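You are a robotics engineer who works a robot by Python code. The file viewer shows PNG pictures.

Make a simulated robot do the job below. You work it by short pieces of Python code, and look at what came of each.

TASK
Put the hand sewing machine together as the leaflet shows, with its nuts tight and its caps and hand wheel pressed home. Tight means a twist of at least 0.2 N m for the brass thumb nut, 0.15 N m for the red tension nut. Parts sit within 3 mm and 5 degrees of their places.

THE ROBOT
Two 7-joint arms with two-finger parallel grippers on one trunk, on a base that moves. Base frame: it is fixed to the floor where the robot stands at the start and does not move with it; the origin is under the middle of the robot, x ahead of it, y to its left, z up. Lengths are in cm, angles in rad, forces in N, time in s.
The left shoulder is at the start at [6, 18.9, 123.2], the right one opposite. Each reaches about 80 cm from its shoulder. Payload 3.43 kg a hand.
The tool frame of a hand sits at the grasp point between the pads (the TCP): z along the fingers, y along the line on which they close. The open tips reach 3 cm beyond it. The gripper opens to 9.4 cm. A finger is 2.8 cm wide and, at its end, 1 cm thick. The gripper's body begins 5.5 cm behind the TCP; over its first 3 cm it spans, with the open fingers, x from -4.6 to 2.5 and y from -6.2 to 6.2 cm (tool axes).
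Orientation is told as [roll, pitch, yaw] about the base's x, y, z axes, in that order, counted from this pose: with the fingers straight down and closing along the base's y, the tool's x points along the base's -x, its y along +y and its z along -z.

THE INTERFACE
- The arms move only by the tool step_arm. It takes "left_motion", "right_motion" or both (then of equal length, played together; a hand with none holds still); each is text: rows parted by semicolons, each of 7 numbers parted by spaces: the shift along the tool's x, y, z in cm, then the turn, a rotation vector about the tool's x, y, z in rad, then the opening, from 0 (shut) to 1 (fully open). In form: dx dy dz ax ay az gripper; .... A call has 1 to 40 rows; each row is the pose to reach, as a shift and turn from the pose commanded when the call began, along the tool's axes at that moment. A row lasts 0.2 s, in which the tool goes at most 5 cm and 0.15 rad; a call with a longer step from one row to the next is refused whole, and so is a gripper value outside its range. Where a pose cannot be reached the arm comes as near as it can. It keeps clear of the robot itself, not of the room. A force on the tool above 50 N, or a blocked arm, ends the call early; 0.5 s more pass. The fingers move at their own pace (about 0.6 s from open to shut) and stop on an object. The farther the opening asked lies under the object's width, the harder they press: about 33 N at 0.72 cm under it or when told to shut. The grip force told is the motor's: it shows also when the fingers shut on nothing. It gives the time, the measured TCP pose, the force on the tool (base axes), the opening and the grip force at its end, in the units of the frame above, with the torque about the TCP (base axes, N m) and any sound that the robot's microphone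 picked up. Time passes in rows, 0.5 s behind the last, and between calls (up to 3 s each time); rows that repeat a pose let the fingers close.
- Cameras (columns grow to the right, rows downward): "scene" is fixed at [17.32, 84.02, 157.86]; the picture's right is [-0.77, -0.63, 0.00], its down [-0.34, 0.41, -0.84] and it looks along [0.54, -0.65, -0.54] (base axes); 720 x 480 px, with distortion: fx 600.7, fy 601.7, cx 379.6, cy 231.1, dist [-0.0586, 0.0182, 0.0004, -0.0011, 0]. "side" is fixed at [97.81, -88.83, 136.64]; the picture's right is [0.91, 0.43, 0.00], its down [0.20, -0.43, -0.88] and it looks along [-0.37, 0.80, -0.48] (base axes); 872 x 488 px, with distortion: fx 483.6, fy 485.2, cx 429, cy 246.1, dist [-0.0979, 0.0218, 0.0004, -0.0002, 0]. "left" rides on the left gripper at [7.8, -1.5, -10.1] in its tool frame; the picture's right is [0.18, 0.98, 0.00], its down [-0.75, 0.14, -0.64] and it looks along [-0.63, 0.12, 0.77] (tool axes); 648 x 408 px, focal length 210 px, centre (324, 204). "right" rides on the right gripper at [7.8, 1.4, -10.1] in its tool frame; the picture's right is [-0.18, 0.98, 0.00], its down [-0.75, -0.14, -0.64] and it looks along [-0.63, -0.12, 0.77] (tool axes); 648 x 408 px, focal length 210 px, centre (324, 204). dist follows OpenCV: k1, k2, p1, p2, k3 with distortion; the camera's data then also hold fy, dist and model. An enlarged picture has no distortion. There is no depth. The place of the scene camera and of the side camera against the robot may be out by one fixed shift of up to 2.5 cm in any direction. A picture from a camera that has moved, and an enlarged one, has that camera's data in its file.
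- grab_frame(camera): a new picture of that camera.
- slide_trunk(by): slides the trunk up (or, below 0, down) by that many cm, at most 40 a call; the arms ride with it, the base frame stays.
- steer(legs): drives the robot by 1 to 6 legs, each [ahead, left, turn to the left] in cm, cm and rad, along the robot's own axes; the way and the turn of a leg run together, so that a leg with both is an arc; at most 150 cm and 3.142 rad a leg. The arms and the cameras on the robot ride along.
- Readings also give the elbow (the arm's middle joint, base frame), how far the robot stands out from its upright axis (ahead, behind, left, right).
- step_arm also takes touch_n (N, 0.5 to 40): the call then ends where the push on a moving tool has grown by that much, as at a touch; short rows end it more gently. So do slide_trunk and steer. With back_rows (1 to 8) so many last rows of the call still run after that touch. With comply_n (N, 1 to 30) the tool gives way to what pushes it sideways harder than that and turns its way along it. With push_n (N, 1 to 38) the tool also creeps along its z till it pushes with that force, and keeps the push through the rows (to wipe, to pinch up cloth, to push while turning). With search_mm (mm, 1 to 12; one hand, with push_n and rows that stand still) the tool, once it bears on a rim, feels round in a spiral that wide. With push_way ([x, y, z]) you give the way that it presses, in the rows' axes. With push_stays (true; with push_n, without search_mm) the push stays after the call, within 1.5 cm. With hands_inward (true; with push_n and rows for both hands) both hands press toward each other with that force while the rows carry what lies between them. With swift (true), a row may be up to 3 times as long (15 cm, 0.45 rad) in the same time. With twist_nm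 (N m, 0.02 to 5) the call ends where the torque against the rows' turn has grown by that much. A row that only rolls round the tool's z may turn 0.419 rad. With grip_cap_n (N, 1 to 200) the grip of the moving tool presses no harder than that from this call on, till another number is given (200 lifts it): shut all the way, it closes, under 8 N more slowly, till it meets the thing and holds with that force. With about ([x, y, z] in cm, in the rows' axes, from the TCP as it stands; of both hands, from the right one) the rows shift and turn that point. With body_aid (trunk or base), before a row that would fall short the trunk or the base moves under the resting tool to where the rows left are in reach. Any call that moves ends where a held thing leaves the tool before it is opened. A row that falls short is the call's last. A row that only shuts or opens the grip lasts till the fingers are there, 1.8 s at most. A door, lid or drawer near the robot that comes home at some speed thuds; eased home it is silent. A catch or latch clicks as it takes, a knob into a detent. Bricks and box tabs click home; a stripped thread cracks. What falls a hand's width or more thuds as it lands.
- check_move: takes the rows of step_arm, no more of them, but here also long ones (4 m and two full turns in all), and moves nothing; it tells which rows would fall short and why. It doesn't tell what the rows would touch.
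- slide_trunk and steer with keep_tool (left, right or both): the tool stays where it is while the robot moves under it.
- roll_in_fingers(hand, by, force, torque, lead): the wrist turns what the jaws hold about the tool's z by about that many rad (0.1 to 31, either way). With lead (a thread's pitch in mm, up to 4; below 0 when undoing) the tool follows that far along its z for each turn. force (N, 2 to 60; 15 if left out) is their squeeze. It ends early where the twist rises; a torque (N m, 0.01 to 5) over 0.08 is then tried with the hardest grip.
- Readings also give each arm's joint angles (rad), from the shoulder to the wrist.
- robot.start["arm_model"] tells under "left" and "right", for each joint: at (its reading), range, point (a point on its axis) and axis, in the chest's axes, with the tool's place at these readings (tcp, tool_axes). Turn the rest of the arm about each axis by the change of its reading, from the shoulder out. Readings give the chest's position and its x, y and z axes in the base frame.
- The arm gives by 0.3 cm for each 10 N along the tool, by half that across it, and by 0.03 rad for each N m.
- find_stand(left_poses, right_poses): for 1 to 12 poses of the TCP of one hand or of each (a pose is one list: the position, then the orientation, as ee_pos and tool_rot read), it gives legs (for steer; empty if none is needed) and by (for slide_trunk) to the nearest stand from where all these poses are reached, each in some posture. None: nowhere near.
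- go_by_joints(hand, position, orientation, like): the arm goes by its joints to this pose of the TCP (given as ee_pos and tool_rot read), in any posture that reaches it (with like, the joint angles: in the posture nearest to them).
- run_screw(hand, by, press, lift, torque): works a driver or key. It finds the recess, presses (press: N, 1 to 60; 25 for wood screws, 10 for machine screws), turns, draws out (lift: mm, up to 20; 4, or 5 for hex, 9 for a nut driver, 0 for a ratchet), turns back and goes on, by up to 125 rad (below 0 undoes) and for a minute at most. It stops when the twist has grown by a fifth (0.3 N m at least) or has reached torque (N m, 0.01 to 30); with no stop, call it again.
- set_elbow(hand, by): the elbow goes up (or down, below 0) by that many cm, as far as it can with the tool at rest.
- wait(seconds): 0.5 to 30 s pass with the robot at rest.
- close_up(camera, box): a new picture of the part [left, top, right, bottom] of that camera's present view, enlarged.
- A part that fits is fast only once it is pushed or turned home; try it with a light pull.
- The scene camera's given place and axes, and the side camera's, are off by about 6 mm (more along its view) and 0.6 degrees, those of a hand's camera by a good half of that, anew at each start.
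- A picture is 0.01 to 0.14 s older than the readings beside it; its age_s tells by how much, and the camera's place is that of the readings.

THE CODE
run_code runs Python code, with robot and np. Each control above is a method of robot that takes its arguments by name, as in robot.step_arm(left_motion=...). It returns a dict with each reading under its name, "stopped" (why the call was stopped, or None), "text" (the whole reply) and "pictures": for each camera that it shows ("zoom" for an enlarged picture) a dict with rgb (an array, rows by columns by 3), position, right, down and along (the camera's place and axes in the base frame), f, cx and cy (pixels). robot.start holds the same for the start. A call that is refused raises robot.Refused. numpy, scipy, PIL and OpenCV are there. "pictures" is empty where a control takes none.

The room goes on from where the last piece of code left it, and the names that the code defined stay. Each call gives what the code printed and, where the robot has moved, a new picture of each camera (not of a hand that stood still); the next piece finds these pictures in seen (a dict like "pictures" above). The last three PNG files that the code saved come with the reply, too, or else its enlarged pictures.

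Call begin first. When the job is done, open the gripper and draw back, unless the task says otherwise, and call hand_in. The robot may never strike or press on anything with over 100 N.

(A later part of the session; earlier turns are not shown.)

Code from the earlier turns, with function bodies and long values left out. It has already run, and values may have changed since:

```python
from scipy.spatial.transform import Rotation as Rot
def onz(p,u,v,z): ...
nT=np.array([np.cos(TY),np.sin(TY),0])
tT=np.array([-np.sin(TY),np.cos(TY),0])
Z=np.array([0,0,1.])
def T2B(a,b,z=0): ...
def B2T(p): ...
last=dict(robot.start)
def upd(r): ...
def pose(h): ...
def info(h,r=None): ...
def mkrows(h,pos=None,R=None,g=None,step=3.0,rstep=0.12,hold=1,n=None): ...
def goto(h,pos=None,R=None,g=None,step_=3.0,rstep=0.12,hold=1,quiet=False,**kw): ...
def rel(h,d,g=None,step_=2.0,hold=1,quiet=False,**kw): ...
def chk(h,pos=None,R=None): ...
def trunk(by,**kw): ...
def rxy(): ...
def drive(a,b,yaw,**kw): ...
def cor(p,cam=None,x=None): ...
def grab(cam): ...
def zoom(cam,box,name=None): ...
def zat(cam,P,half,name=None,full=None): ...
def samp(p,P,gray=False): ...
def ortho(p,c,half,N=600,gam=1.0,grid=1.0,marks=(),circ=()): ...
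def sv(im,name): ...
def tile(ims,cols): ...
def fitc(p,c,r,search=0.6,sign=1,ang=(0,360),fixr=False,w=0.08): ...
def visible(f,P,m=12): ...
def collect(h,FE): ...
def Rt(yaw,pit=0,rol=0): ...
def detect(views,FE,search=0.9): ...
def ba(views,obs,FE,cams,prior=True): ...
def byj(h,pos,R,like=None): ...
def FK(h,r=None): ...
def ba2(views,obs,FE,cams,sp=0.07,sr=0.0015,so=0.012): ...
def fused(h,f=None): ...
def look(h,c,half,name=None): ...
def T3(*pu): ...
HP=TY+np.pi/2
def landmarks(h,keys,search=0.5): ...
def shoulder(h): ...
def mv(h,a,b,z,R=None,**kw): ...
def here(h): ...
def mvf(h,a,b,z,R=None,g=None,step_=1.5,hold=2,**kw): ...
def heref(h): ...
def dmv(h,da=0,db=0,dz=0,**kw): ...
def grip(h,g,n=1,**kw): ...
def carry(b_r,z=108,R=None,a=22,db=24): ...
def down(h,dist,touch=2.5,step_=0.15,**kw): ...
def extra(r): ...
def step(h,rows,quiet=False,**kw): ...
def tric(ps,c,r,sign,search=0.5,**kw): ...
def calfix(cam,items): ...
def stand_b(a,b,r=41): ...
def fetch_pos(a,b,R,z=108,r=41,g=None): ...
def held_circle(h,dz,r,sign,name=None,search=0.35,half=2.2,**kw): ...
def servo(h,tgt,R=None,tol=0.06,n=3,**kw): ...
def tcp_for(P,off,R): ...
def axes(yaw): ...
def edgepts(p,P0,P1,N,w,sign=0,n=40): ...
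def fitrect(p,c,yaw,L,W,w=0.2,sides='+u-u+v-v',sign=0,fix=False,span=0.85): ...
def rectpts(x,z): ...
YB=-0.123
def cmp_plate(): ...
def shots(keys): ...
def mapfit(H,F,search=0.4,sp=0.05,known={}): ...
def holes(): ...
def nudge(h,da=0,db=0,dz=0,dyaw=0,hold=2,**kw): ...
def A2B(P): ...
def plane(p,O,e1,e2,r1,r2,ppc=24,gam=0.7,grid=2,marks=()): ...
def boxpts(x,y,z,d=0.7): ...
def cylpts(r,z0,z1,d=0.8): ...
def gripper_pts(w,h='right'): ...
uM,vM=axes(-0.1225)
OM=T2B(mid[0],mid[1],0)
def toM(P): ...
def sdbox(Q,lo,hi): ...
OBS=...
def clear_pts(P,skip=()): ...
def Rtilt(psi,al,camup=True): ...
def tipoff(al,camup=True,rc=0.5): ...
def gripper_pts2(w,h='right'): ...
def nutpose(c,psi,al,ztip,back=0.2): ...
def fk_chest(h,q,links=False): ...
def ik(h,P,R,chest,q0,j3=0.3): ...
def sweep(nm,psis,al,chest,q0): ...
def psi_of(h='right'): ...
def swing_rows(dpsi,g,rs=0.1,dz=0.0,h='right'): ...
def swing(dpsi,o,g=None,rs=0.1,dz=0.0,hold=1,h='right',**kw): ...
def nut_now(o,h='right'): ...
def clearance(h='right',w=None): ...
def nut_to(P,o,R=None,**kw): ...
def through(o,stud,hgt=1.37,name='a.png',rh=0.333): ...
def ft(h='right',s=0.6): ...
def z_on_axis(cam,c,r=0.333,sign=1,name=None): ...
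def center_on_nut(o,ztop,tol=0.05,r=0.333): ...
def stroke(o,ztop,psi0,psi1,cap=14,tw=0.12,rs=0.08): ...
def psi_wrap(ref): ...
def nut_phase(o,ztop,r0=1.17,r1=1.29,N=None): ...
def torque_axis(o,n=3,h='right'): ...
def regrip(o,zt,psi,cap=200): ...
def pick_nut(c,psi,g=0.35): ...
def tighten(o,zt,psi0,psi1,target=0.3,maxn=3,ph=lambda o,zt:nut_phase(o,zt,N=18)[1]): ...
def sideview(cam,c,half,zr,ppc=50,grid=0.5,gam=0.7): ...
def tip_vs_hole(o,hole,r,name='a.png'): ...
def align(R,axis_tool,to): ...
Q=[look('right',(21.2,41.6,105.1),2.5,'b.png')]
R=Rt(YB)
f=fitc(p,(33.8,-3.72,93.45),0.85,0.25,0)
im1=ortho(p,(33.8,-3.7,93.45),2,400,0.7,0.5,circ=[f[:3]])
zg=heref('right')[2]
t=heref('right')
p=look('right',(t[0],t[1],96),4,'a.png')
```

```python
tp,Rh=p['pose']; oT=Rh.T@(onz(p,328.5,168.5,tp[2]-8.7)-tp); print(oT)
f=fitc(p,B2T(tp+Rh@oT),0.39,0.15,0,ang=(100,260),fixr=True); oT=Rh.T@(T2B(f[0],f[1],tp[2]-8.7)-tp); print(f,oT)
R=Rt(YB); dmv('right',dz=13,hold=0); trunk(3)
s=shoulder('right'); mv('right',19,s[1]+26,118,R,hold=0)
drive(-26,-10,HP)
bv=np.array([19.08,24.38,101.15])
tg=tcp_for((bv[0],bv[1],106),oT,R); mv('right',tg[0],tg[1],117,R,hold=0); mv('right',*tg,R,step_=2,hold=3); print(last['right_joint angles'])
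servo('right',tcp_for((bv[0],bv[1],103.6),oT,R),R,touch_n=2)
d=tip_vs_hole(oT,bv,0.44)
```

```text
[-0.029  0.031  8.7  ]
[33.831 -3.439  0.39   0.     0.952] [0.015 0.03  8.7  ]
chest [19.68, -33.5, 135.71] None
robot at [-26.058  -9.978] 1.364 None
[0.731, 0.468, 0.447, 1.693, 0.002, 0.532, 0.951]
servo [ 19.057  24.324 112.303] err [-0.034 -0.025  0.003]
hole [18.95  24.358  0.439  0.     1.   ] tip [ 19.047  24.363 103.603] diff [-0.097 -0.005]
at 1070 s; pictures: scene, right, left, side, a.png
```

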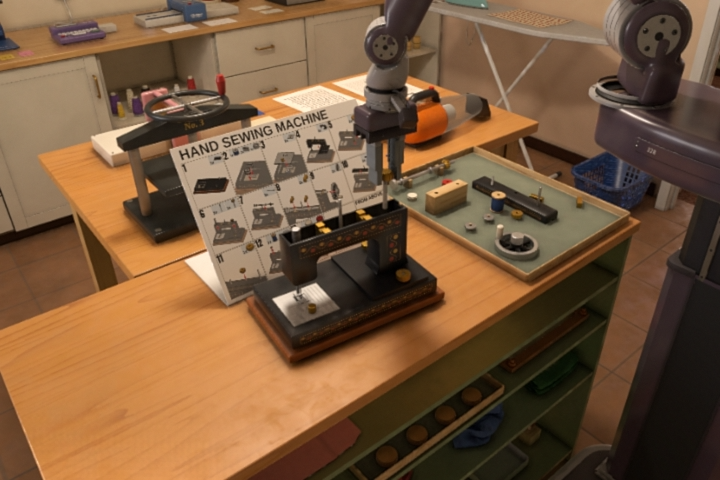

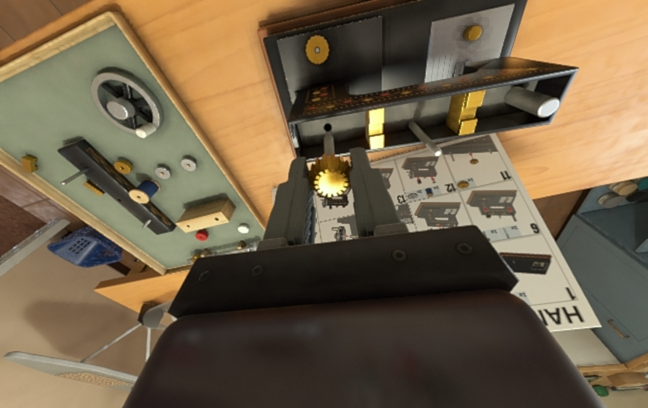

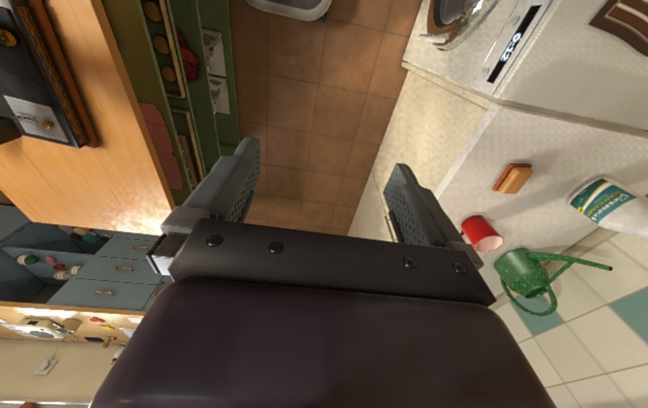

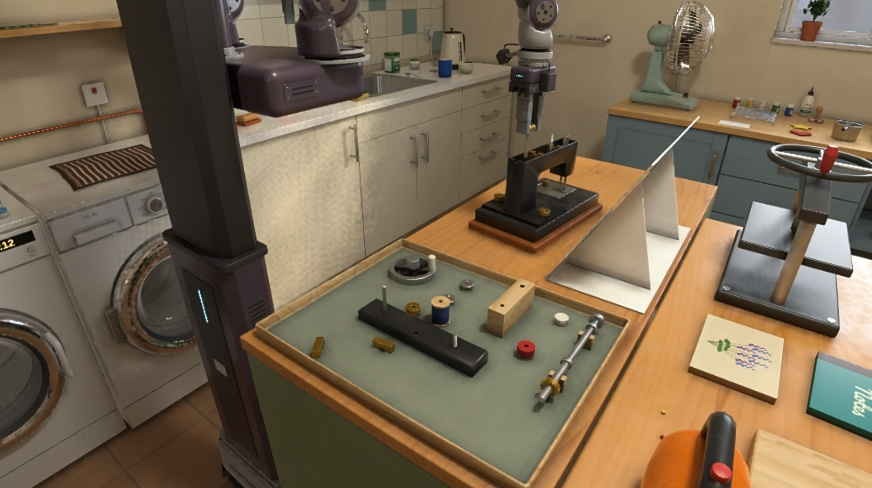

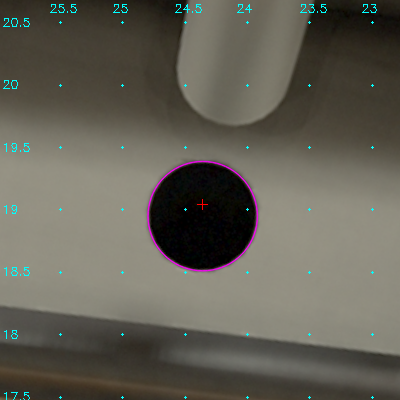

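```python
bv[2]=101.0
dmv('right',-0.04,0,-1.9,step_=0.5,hold=2,touch_n=2)
p=look('right',bv,1.5); tp,Rh=p['pose']; tip=B2T(tp+Rh@oT); f=fitc(p,bv,0.44,0.3,1,ang=(100,260),fixr=True); print(tip,f)
im=ortho(p,bv,1.2,400,0.6,0.2,marks=[tip],circ=[f[:3]])
d=f[:2]-tip[:2]
if np.linalg.norm(d)<0.3: dmv('right',d[0],d[1],0,hold=1)
r=down('right',2.0,2.5,0.08)
p=look('right',bv,1.5); tp,Rh=p['pose']; tip=B2T(tp+Rh@oT); print(tip)
sv(tile([im,ortho(p,bv,1.2,400,0.6,0.2,marks=[tip])],2),'a.png')
```

```text
[ 18.98   24.391 101.823] [19.017 24.391  0.44   0.     0.992]
at [ 18.96   24.452 108.408] F [-0.2, -1.2, -0.9] free
[18.95  24.492 99.708]
at 1077 s; pictures: scene, right, side, a.png
```

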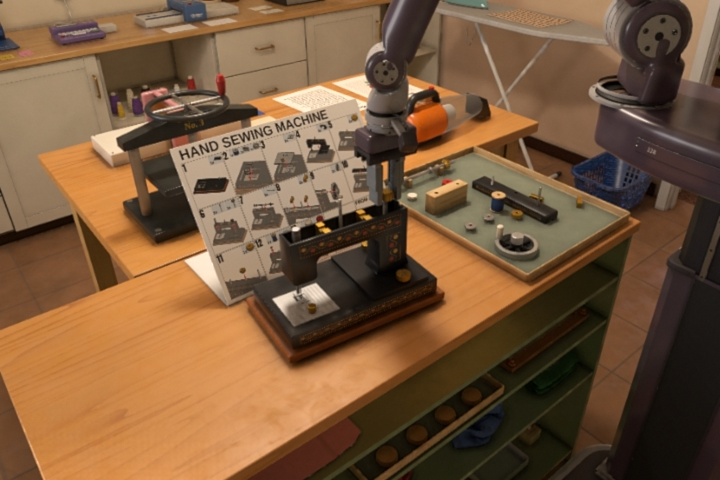

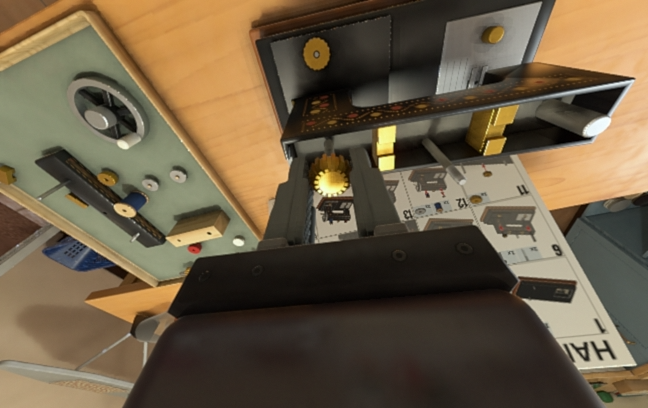

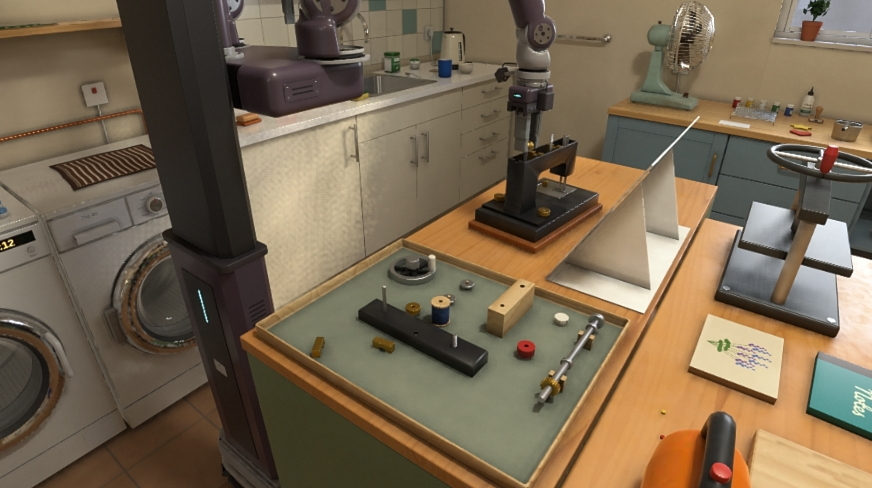

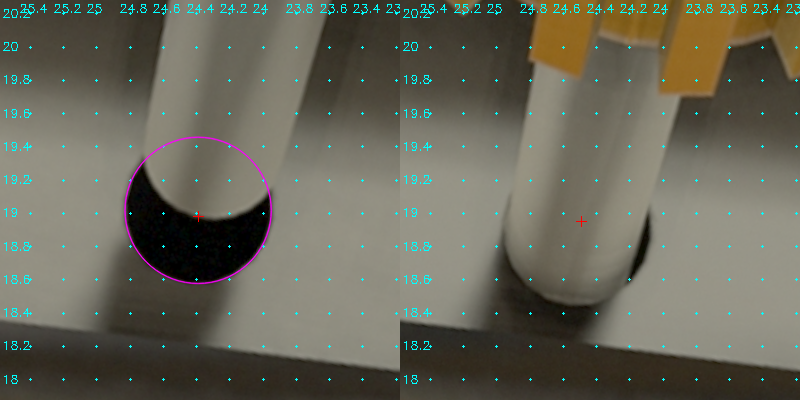

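```python
dmv('right',0.04,-0.07,0,hold=1)
r=down('right',4.6,3.0,0.12); print(ft())
a=zat('side',T2B(19,24.4,104),6,'a.png'); b=zat('scene',T2B(19,24.4,104),6,'b.png')
```

```text
stop: stopped in row 39 (right hand): the force on the tool changed by as much as was asked; the
at [ 18.999  24.352 104.032] F [0.6, 0.7, -0.9] touched
(array([-0.375,  1.353, -1.5  ]), array([ 0.012, -0.008,  0.02 ]))
at 1086 s; pictures: scene, right, side, a.png, b.png
```

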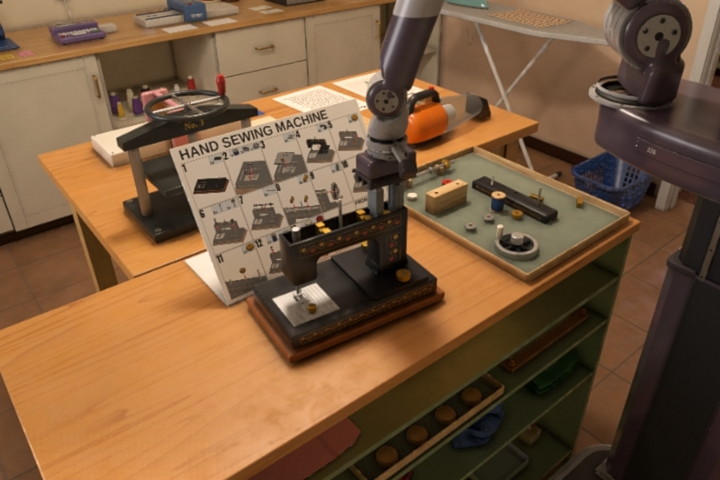

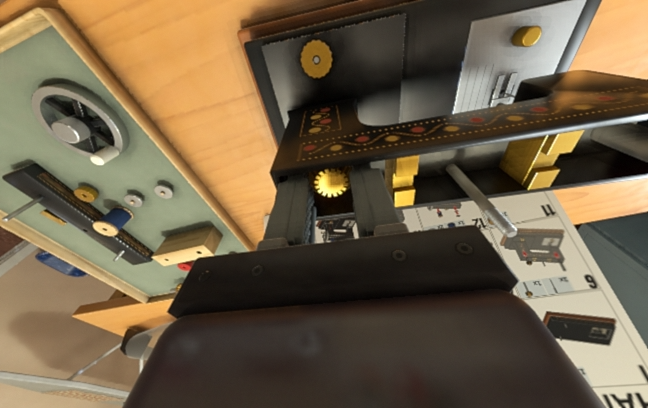

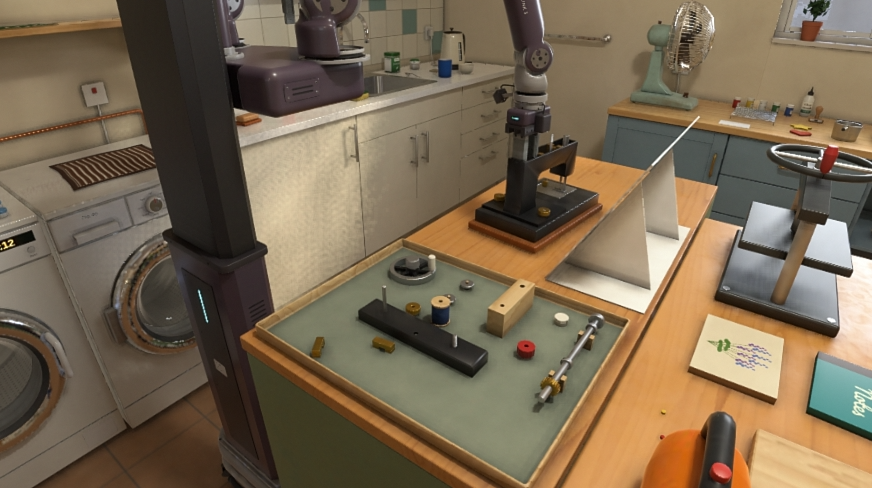

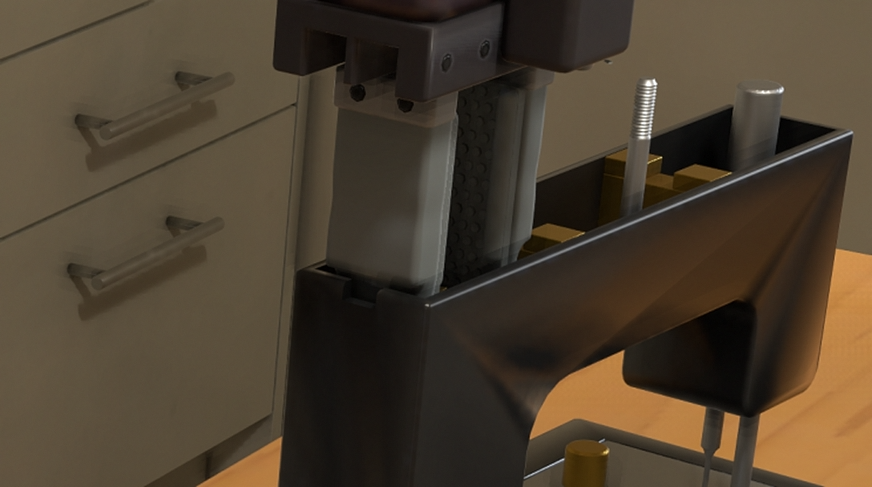

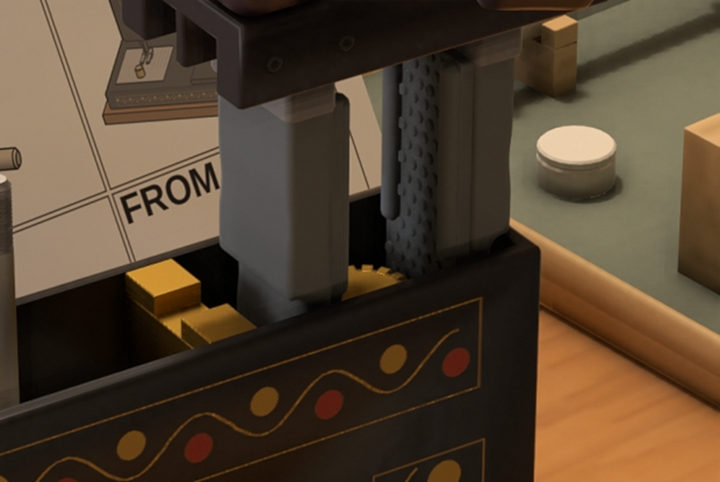

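```python
Rh=pose('right')[1]; d=Rh.T@(tT*0.1)
step('right',[list(d)+[0,0,0,0.345]]*4); 
dmv('right',dz=4,step_=0.5,touch_n=6); dmv('right',dz=4,g=1)
R9=Rt(YB+np.pi/2)
BR=[]
mv('right',18.4,31.5,113,R9,hold=3); BR.append(look('right',(19.3,26,103.5),4.5))
mv('right',19.5,43.5,113,R9,hold=3); BR.append(look('right',(20.7,37.5,103.5),4.5))
mv('right',24,27.5,113,Rt(YB),hold=3); BR.append(look('right',(19.3,26,103.5),4.5))
mv('right',25,36,113,Rt(YB),hold=3); BR.append(look('right',(20.7,37.5,103.5),4.5))
def orthoM(p,v0,v1,z,ppc=60,uw=2.6,gam=0.6,grid=0.5,marks=()):
    "machine frame: right = -v, up = +u"
    return plane(p,OM+Z*z,-vM,-uM,(-v1,-v0),(-uw,uw),ppc,gam,grid,marks=[(-v,-u) for u,v in marks])
sv(tile([orthoM(BR[1],10.5,19.5,104.1,50,grid=1),orthoM(BR[0],-3.5,5.5,104.1,50,grid=1),orthoM(BR[3],10.5,19.5,104.1,50,grid=1),orthoM(BR[2],-3.5,5.5,104.1,50,grid=1)],2),'a.png')
b=zat('scene',T2B(20,32,104),12,'b.png')
```

```text
right pos [74.29, 9.83, 103.98] rpy [0.001, 0.0, -0.322] F [-0.6, -0.1, -0.1] M [-0.02, 0.02, -0.02] w 3.25 gf 0.0 stop: None
  >> right hand out of reach, approached as far as the arm can: row 5 (row 5: joint 6 at its end (1 is at the shoulder); short by 0.5 cm and 0.0 rad)
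at 1100 s; pictures: scene, right, side, a.png, b.png
```

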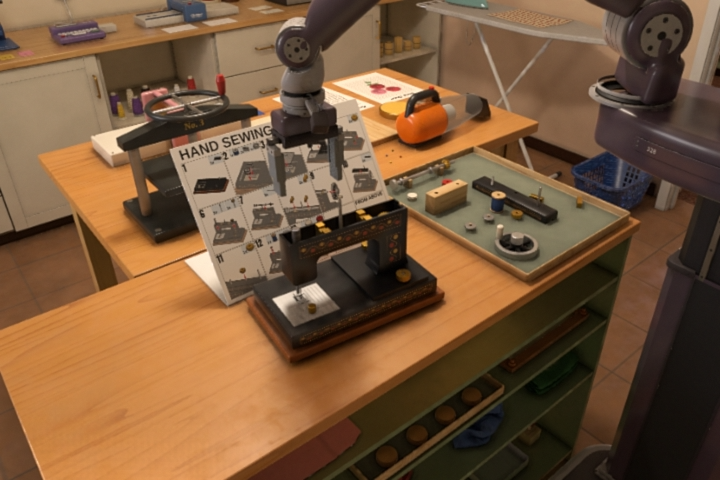

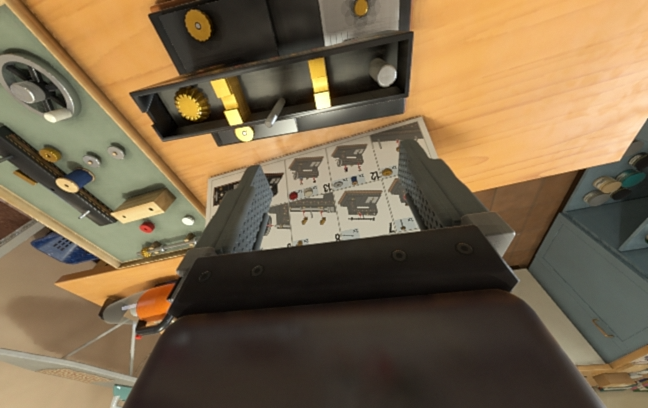

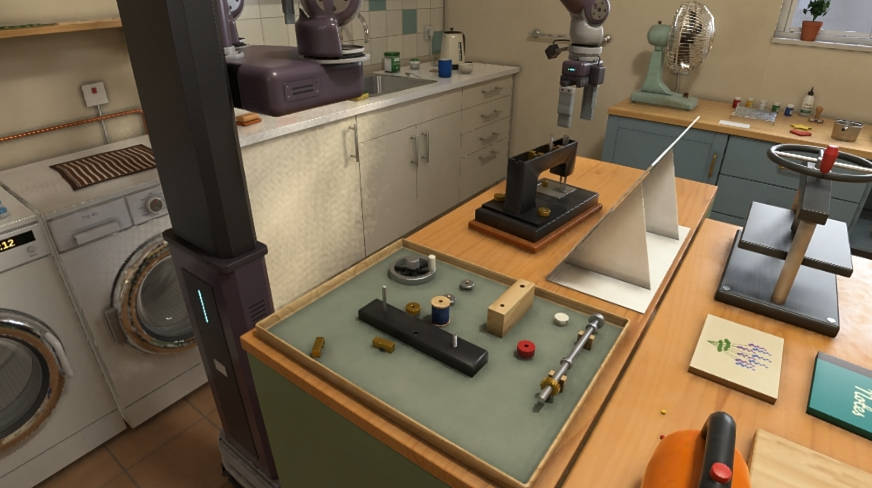

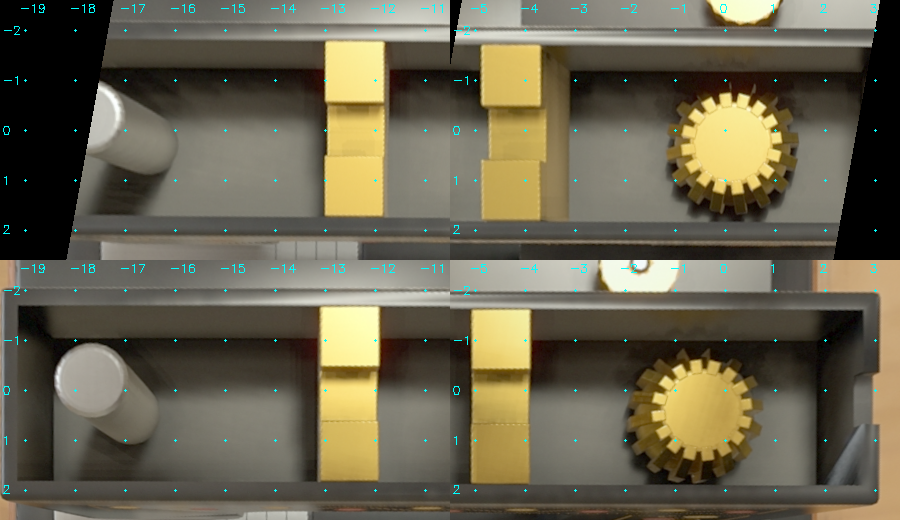

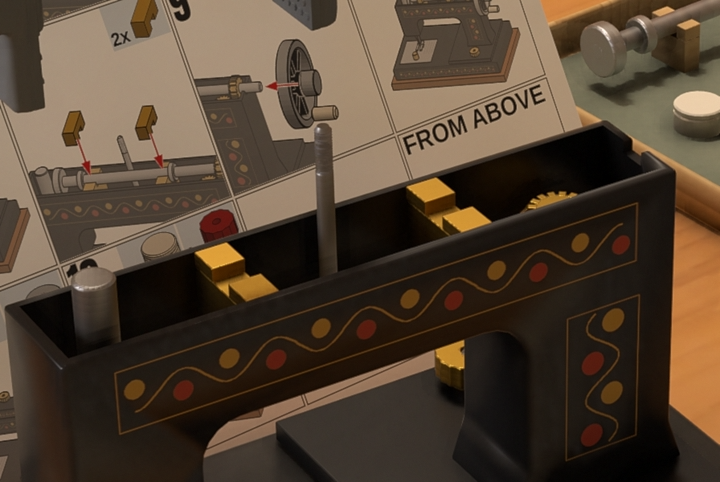

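```python
mv('right',14,28,114,Rt(0),hold=0); drive(-23,-20,HP); trunk(-9)
mv('right',30,-10,104,Rt(0),hold=0)
mv('right',48.5,-8,98,Rt(0),hold=3); print(last['right_joint angles'],here('right'))
SH=[look('right',(46.85,-7,88.4),7)]
mv('right',48.5,-18,98,Rt(0),hold=3); SH.append(look('right',(46.85,-17,88.4),7))
mv('right',46.8,-9,99,Rt(1.57),hold=3); SH.append(look('right',(46.85,-11,88.4),11)); print(last['right_joint angles'])
def orthoS(p,b0,b1,z=88.4,ppc=36): return plane(p,T2B(0,0,z),-tT,-nT,(-b1,-b0),(-49.3,-44.3),ppc,0.7,1)
sv(tile([orthoS(p,-24,0) for p in SH],1),'a.png')
P=T2B(46.85,-12.5,88.4); p=zat('scene',P,12); sv(plane(p,T2B(46.85,0,0),-tT,-Z,(0,24),(-91,-85.5),36,0.7,1),'b.png')
```

```text
robot at [-23.038 -19.795] 1.365 None
chest [24.02, -25.46, 126.94] None
  stop: stopped in row 3 (right hand): the force on the tool passed its limit at 58 N (the reading
  >> stops so far: 1, the hardest at 58 N | stopped in row 3 (right hand): the force on the tool passed its limit at 58 N (the readings are from after the stop); the commanded pose is now the measured one
  >> stops so far: 1, the hardest at 58 N
[1.452, 1.098, 0.208, 1.014, -0.021, 0.817, 0.134] [48.104 -8.253 98.45 ]
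  >> stops so far: 1, the hardest at 58 N
  >> stops so far: 1, the hardest at 58 N
[1.463, 1.023, 0.253, 1.082, -0.005, 0.787, -1.459]
at 1115 s; hardest force stop 58 N; pictures: scene, right, left, side, a.png, b.png
```

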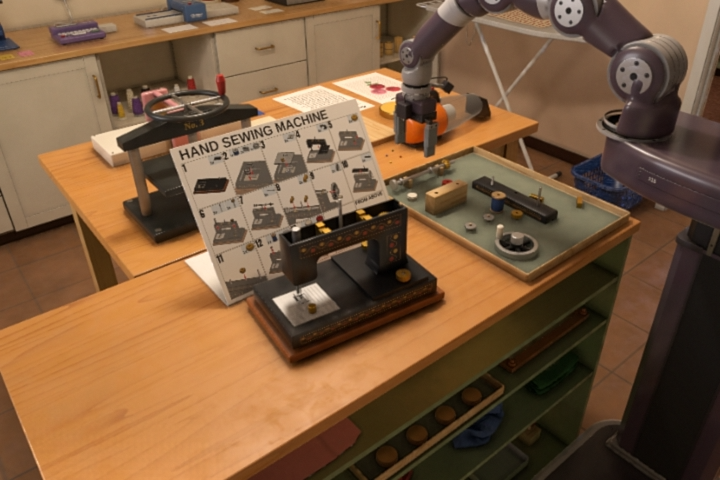

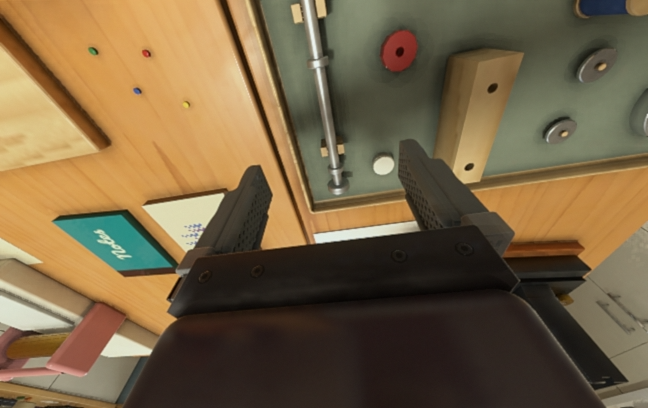

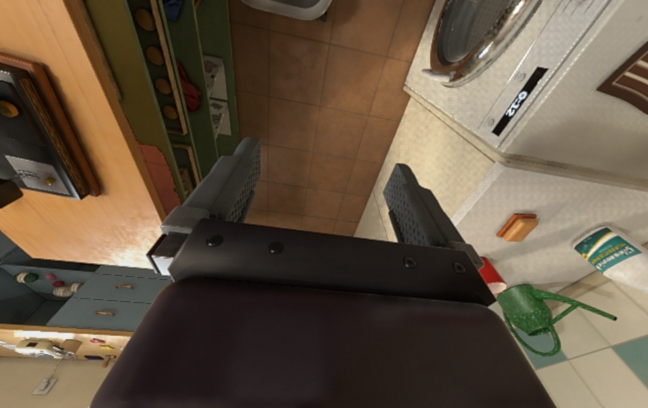

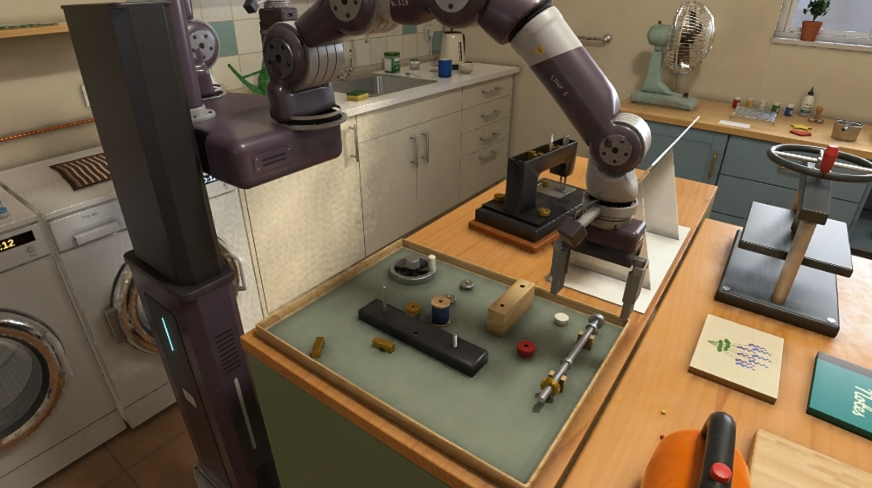

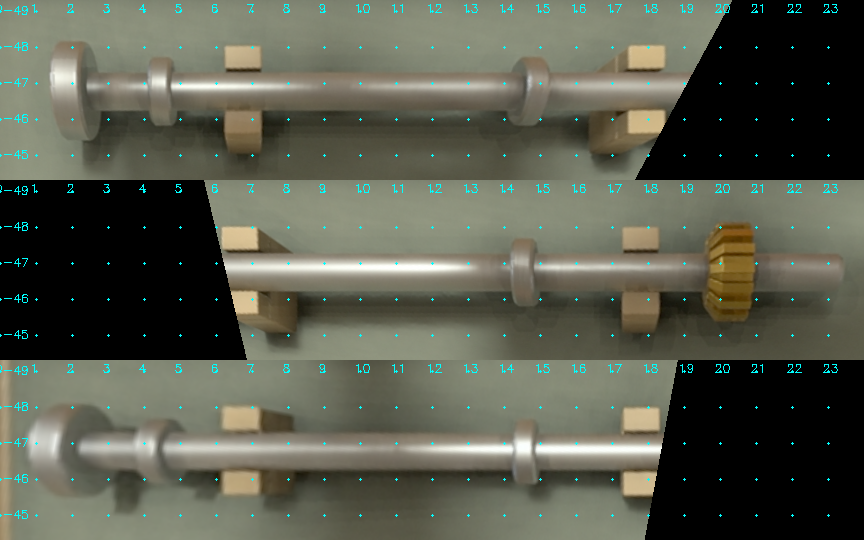

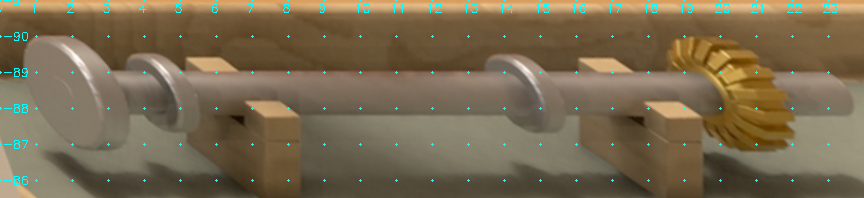

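```python
mv('right',36,-22,103,Rt(1.57),hold=1)
def fixed_pt(c,r,sign,search=0.9,cams=('scene','side')):
    ps=[zat(cam,T2B(*c),2.5) for cam in cams]
    for p in ps: print('  ',p['cam'],fitc(p,c,r,search,sign)[[0,1,4]]-[c[0],c[1],0])
print('knob');fixed_pt((16.86,42.25,92.12),0.6,0)
print('needle hole');fixed_pt((21.3,41.72,90.77),0.215,1,cams=('scene',))
print('nutN');fixed_pt((13.03,25.07,93.13),0.333,1)
print('nutF');fixed_pt((25.07,23.59,93.13),0.333,1,cams=('side',))
a=zoom('scene',[230,190,460,375],'a.png'); b=zoom('side',[460,110,620,260],'b.png')
```

```text
>> stops so far: 1, the hardest at 58 N
knob
   scene [ 0.178 -0.021  0.722]
   side [-0.175  0.511  0.366]
needle hole
   scene [-0.026  0.847  0.814]
nutN
   scene [-0.035  0.059  0.741]
   side [0.876 0.412 0.028]
nutF
   side [ 0.075 -0.132  0.359]
at 1116 s; pictures: scene, right, side, a.png, b.png
```

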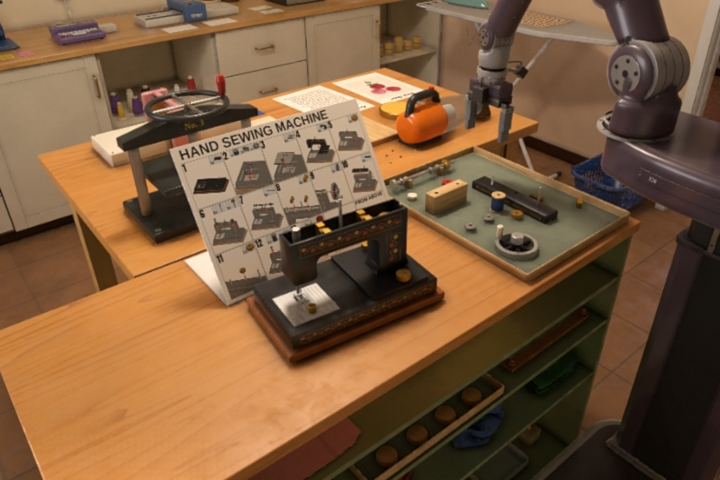

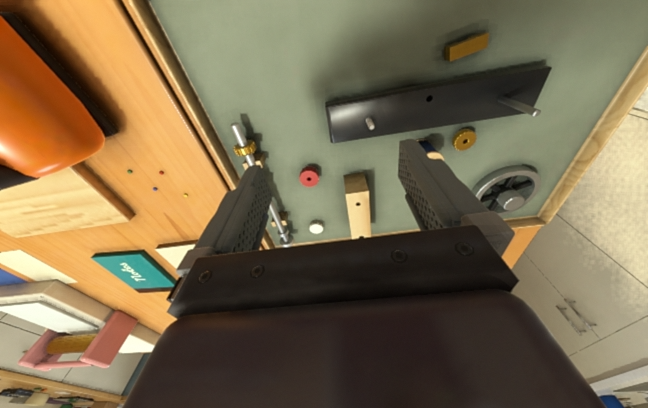

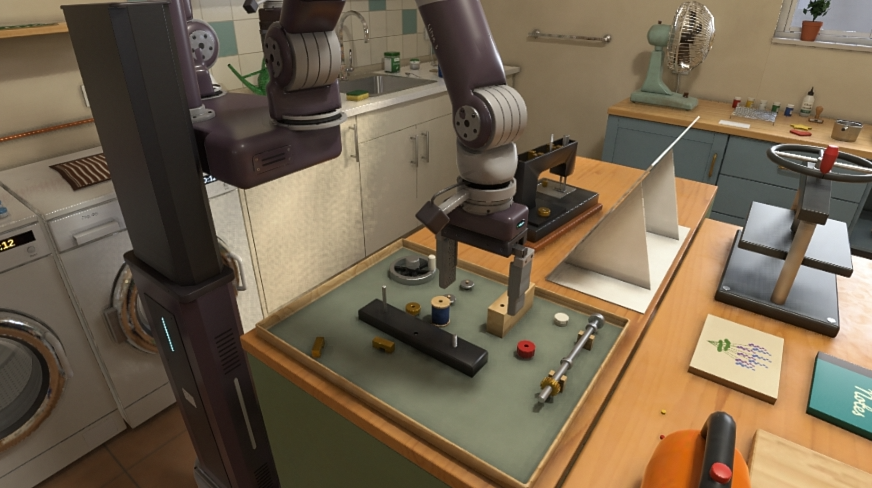

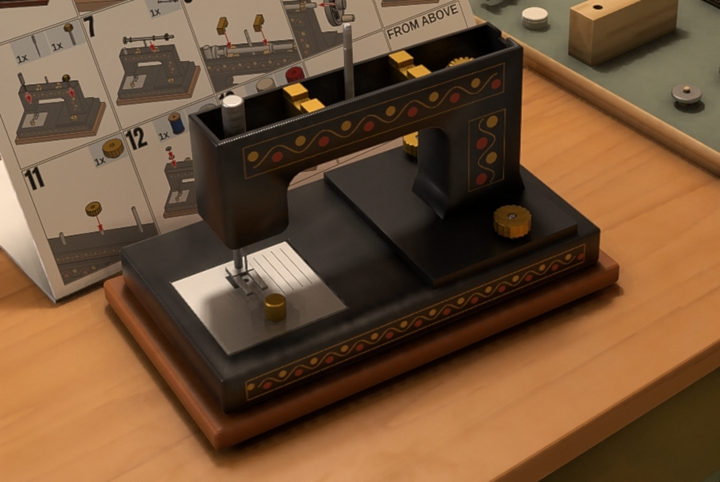

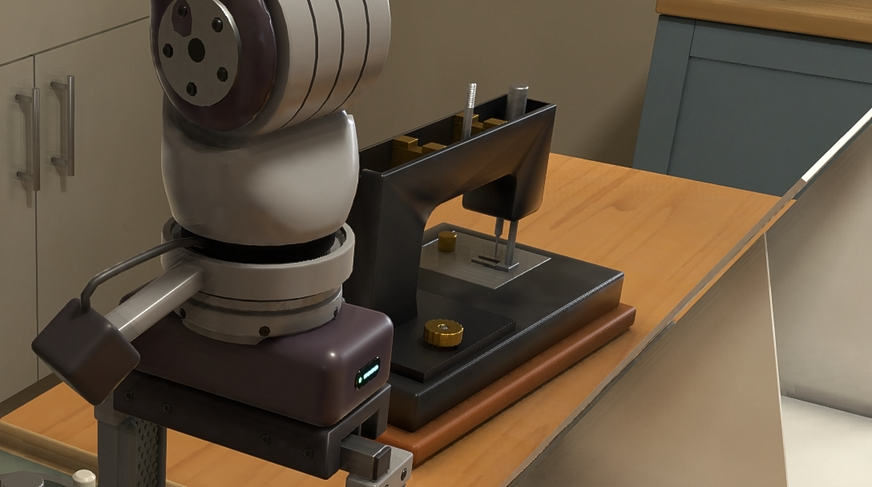

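```python
class Hit(Exception): pass
OBS['ndl']=((-0.8,16.5,104),(0.8,18.1,105.1))
TALL={'block':((32.2,-12.6,86),(35.4,-1.8,91.1)),'pin':((17.1,-20.9,86),(17.9,-20.1,93.5)),'spool':((23.1,-16.5,86),(26.3,-13.3,90.7)),'wheel':((7,-9.8,86),(15.9,-1.2,90.8))}
def clear_all(P,skip=()):
    c,k=clear_pts(P,skip); Q=np.stack([P@nT-51.85,P@tT,P[:,2]],-1)
    for n,(lo,hi) in TALL.items():
        if n not in skip:
            d=sdbox(Q,lo,hi).min()
            if d<c: c,k=d,n
    return c,k
HELD={'right':np.zeros((0,3)),'left':np.zeros((0,3))}
def path_clear(h,P1,R1=None,g=None,skip=(),n=14):
    P0,R0=pose(h); R1=R0 if R1 is None else R1; rv=Rot.from_matrix(R0.T@R1).as_rotvec()
    w=max(last[h+'_gripper_width'],0 if g is None else g*9.4); B,Fg=gripper_pts2(w,h); A=np.vstack([B[::2],Fg[::3],HELD[h]])
    n=int(max(3,np.linalg.norm(P1-P0)/1.0,np.linalg.norm(rv)/0.1))
    return min((clear_all(A@(R0@Rot.from_rotvec(rv*s).as_matrix()).T+P0+(P1-P0)*s,skip) for s in np.linspace(0,1,n+1)[1:]),key=lambda x:x[0])
def need(c,m,what):
    if c[0]<m: raise Hit('%s: clearance %.2f to %s'%(what,c[0],c[1]))
def mv(h,a,b,z,R=None,m=1.5,skip=(),**kw):
    kw.setdefault('quiet',True); need(path_clear(h,T2B(a,b,z),R,kw.get('g'),skip),m,'move'); return goto(h,T2B(a,b,z),R,**kw)
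def trunk(by,m=2.0,**kw):
    for h in ('left','right'): need(path_clear(h,pose(h)[0]+Z*by),m,'trunk')
    r=upd(robot.slide_trunk(by=by,**kw)); print('chest',r['chest position'][2],r['stopped']); extra(r); return r
_drive=drive
def drive(a,b,yaw,m=2.5,**kw):
    x,y,hd=rxy(); d=T2B(a,b)-np.array([x,y,0])
    if 'keep_tool' not in kw:
        for h in ('left','right'): need(path_clear(h,pose(h)[0]+d),m,'drive')
    return _drive(a,b,yaw,**kw)
def extra(r):
    std=('time_s','left_','right_','trunk travel','robot x','stands out','chest ','at ','right joints allow','left joints allow','stops so far')
    ls=[l for l in r['text'].split('\n') if not l.startswith(std) and 'changed by as much as was asked' not in l and 'torque grew by the amount' not in l]
    if ls: print('  >>',' | '.join(ls))
    if r.get('stopped') and 'passed its limit' in r['stopped']: raise Hit(r['stopped'])
R=Rt(np.pi/2)
mv('right',46.8,-12.08,96,R,g=0.3,hold=2)
p=look('right',(46.8,-14,88.4),4); tp=B2T(p['pose'][0]); sv(plane(p,T2B(0,0,88.42),-tT,-nT,(9,19),(-48.5,-45),70,0.7,0.5,marks=[(-tp[1],-tp[0])]),'a.png')
servo('right',tcp_for((46.8,-12.08,88.42+3-0.47),(0,0.05,0),R),R,touch_n=3)
b=zat('side',T2B(46.8,-12,89),4,'b.png')
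```

```text
servo [ 46.875 -12.118  90.908] err [ 0.025 -0.038 -0.042]
at 1122 s; pictures: scene, right, side, a.png, b.png
```

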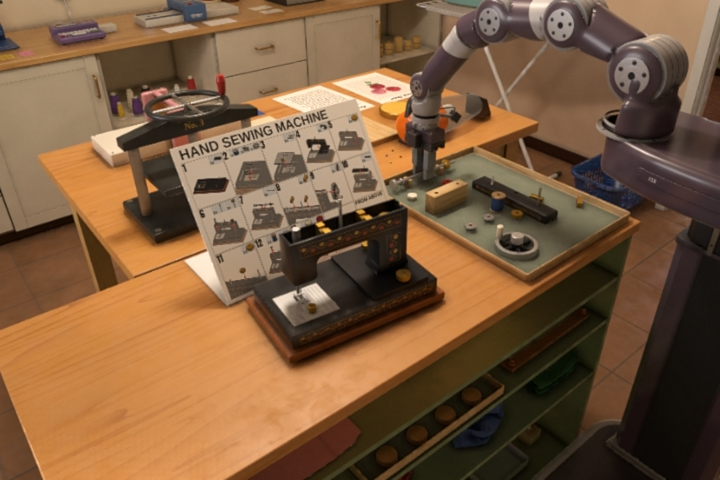

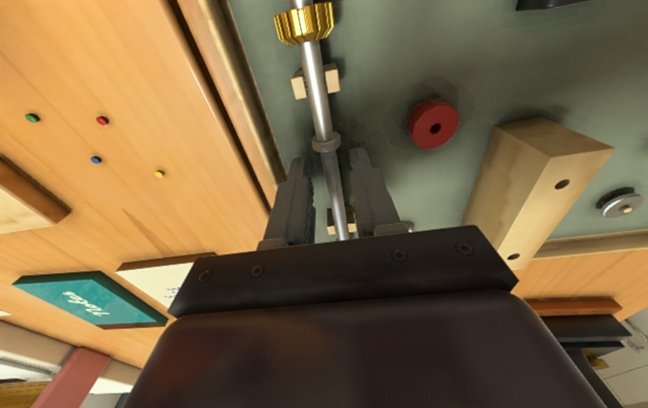

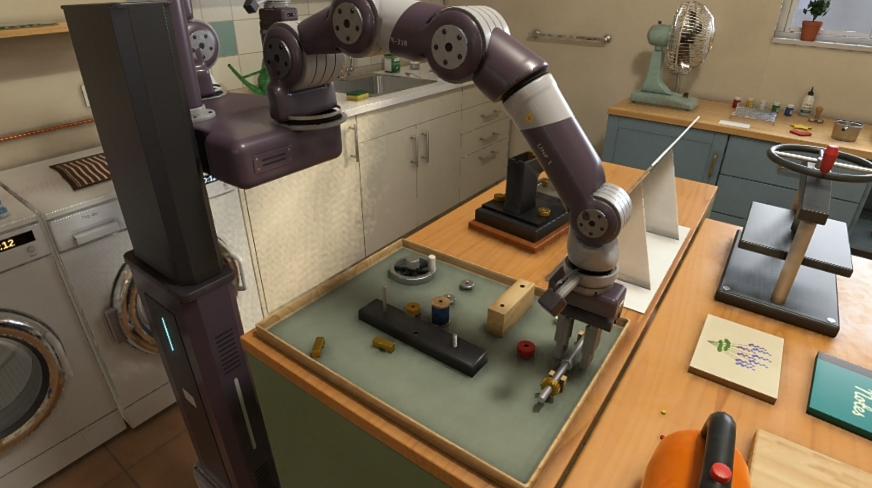

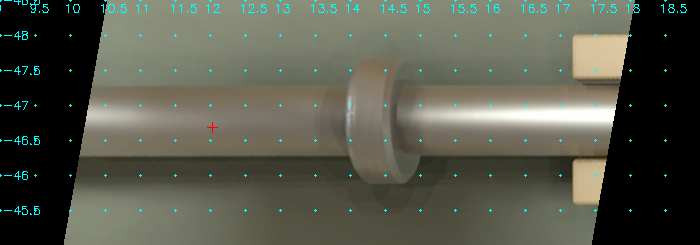

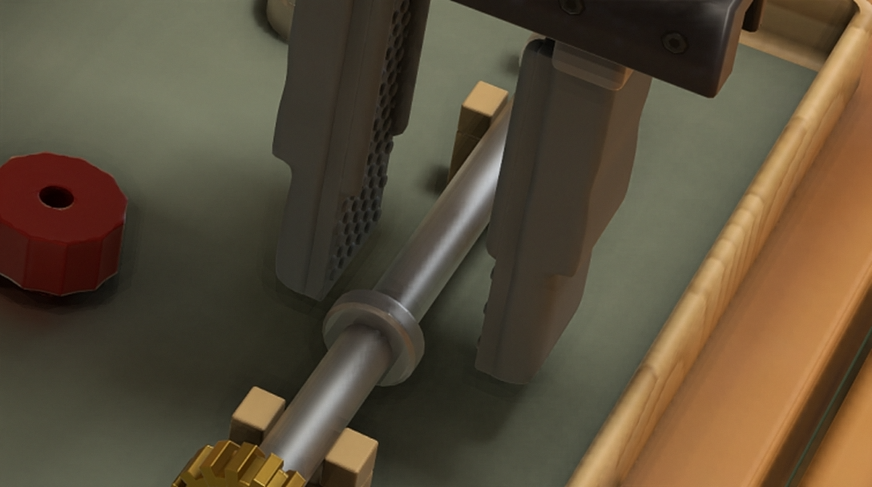

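```python
grip('right',0.0,grip_cap_n=200); zg=heref('right')[2]; print(zg)
pA=look('right',(46.8,-17,88.4),5); tA=B2T(pA['pose'][0])
dmv('right',dz=3,step_=0.5,hold=2,touch_n=8); print(ft('right',1.0))
pB=look('right',(46.8,-17,91.4),5); tB=B2T(pB['pose'][0]); print(tA,tB)
def shaft_view(p,dz,ppc=55):
    tp,Rh=p['pose']; return plane(p,tp+Rh[:,2]*dz,Rh[:,0],Rh[:,1],(-1,11),(-2,2),ppc,0.7,0.5)
sv(tile([shaft_view(pA,zg-88.42),shaft_view(pB,zg-88.42)],1),'a.png')
P=T2B(46.85,-12.5,91.4); p=zat('scene',P,12); sv(plane(p,T2B(46.85,0,0),-tT,-Z,(0,24),(-94,-88.5),36,0.7,1),'b.png')
```

```text
right pos [94.34, -31.33, 90.85] rpy [0.003, 0.002, 1.373] F [-0.7, 0.0, -0.3] M [-0.08, 0.03, -0.02] w 0.93 gf 32.8 stop: None
90.86920811332465
(array([-0.059,  0.294, -2.   ]), array([-0.01 , -0.053,  0.   ]))
[ 46.704 -12.155  90.869] [ 46.746 -12.204  93.909]
at 1125 s; pictures: scene, right, side, a.png, b.png
```

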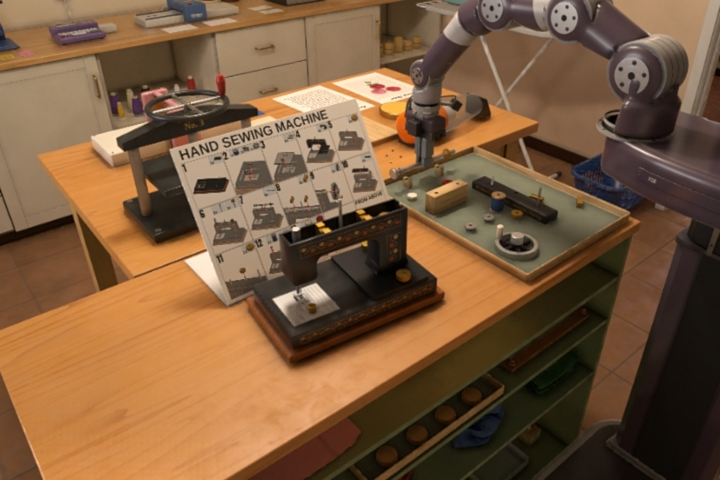

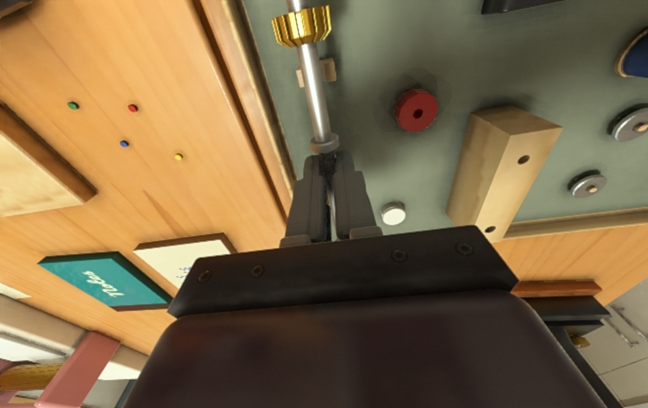

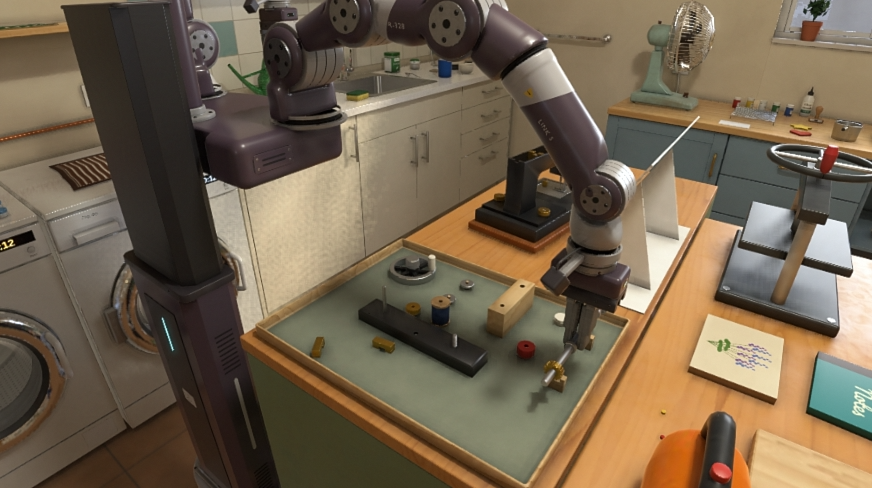

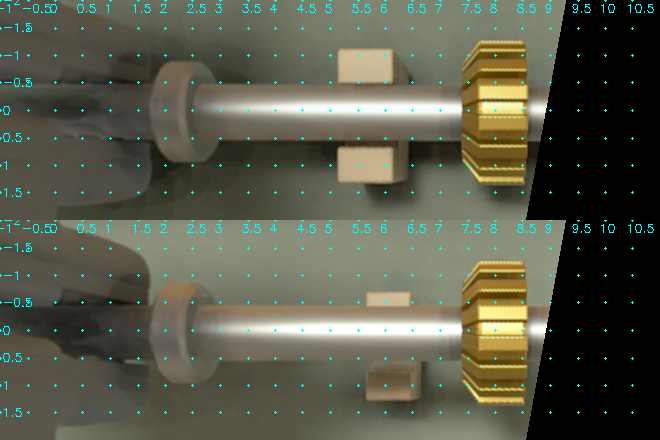

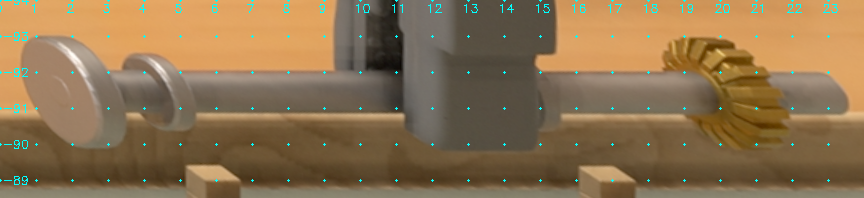

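```python
HELD['right']=boxpts((-10.7,11.3),(-1.3,1.3),(1.1,3.8),1.0)
mv('right',44,-12.2,99,hold=0,m=0.5); mv('right',30,-12,106,hold=0)
trunk(8); R=Rt(YB+np.pi/2)
s=shoulder('right'); mv('right',19,s[1]+27,116,R,hold=0)
drive(-26,-8,HP)
def M2B(u,v,z): return B2T(OM+u*uM+v*vM+z*Z)
oS=np.array([-2.66,0.05,2.45])
tg=tcp_for(M2B(0,8.465,109.5),oS,R); mv('right',tg[0],tg[1],115,R,hold=0); mv('right',*tg,R,hold=2,m=0.3); print(last['right_joint angles'])
p=look('right',M2B(0,1,104),5); 
sv(orthoM(p,-4,6,104.1,70,grid=0.5),'a.png'); print(toM(p['pose'][0]+p['pose'][1]@oS))
```

```text
chest 134.8 None
robot at [-26.052  -7.988] 1.367 None
[0.691, 0.6, 0.407, 1.559, 0.003, 0.571, -0.579]
[ -0.081   8.427 109.736]
at 1135 s; pictures: scene, right, left, side, a.png
```

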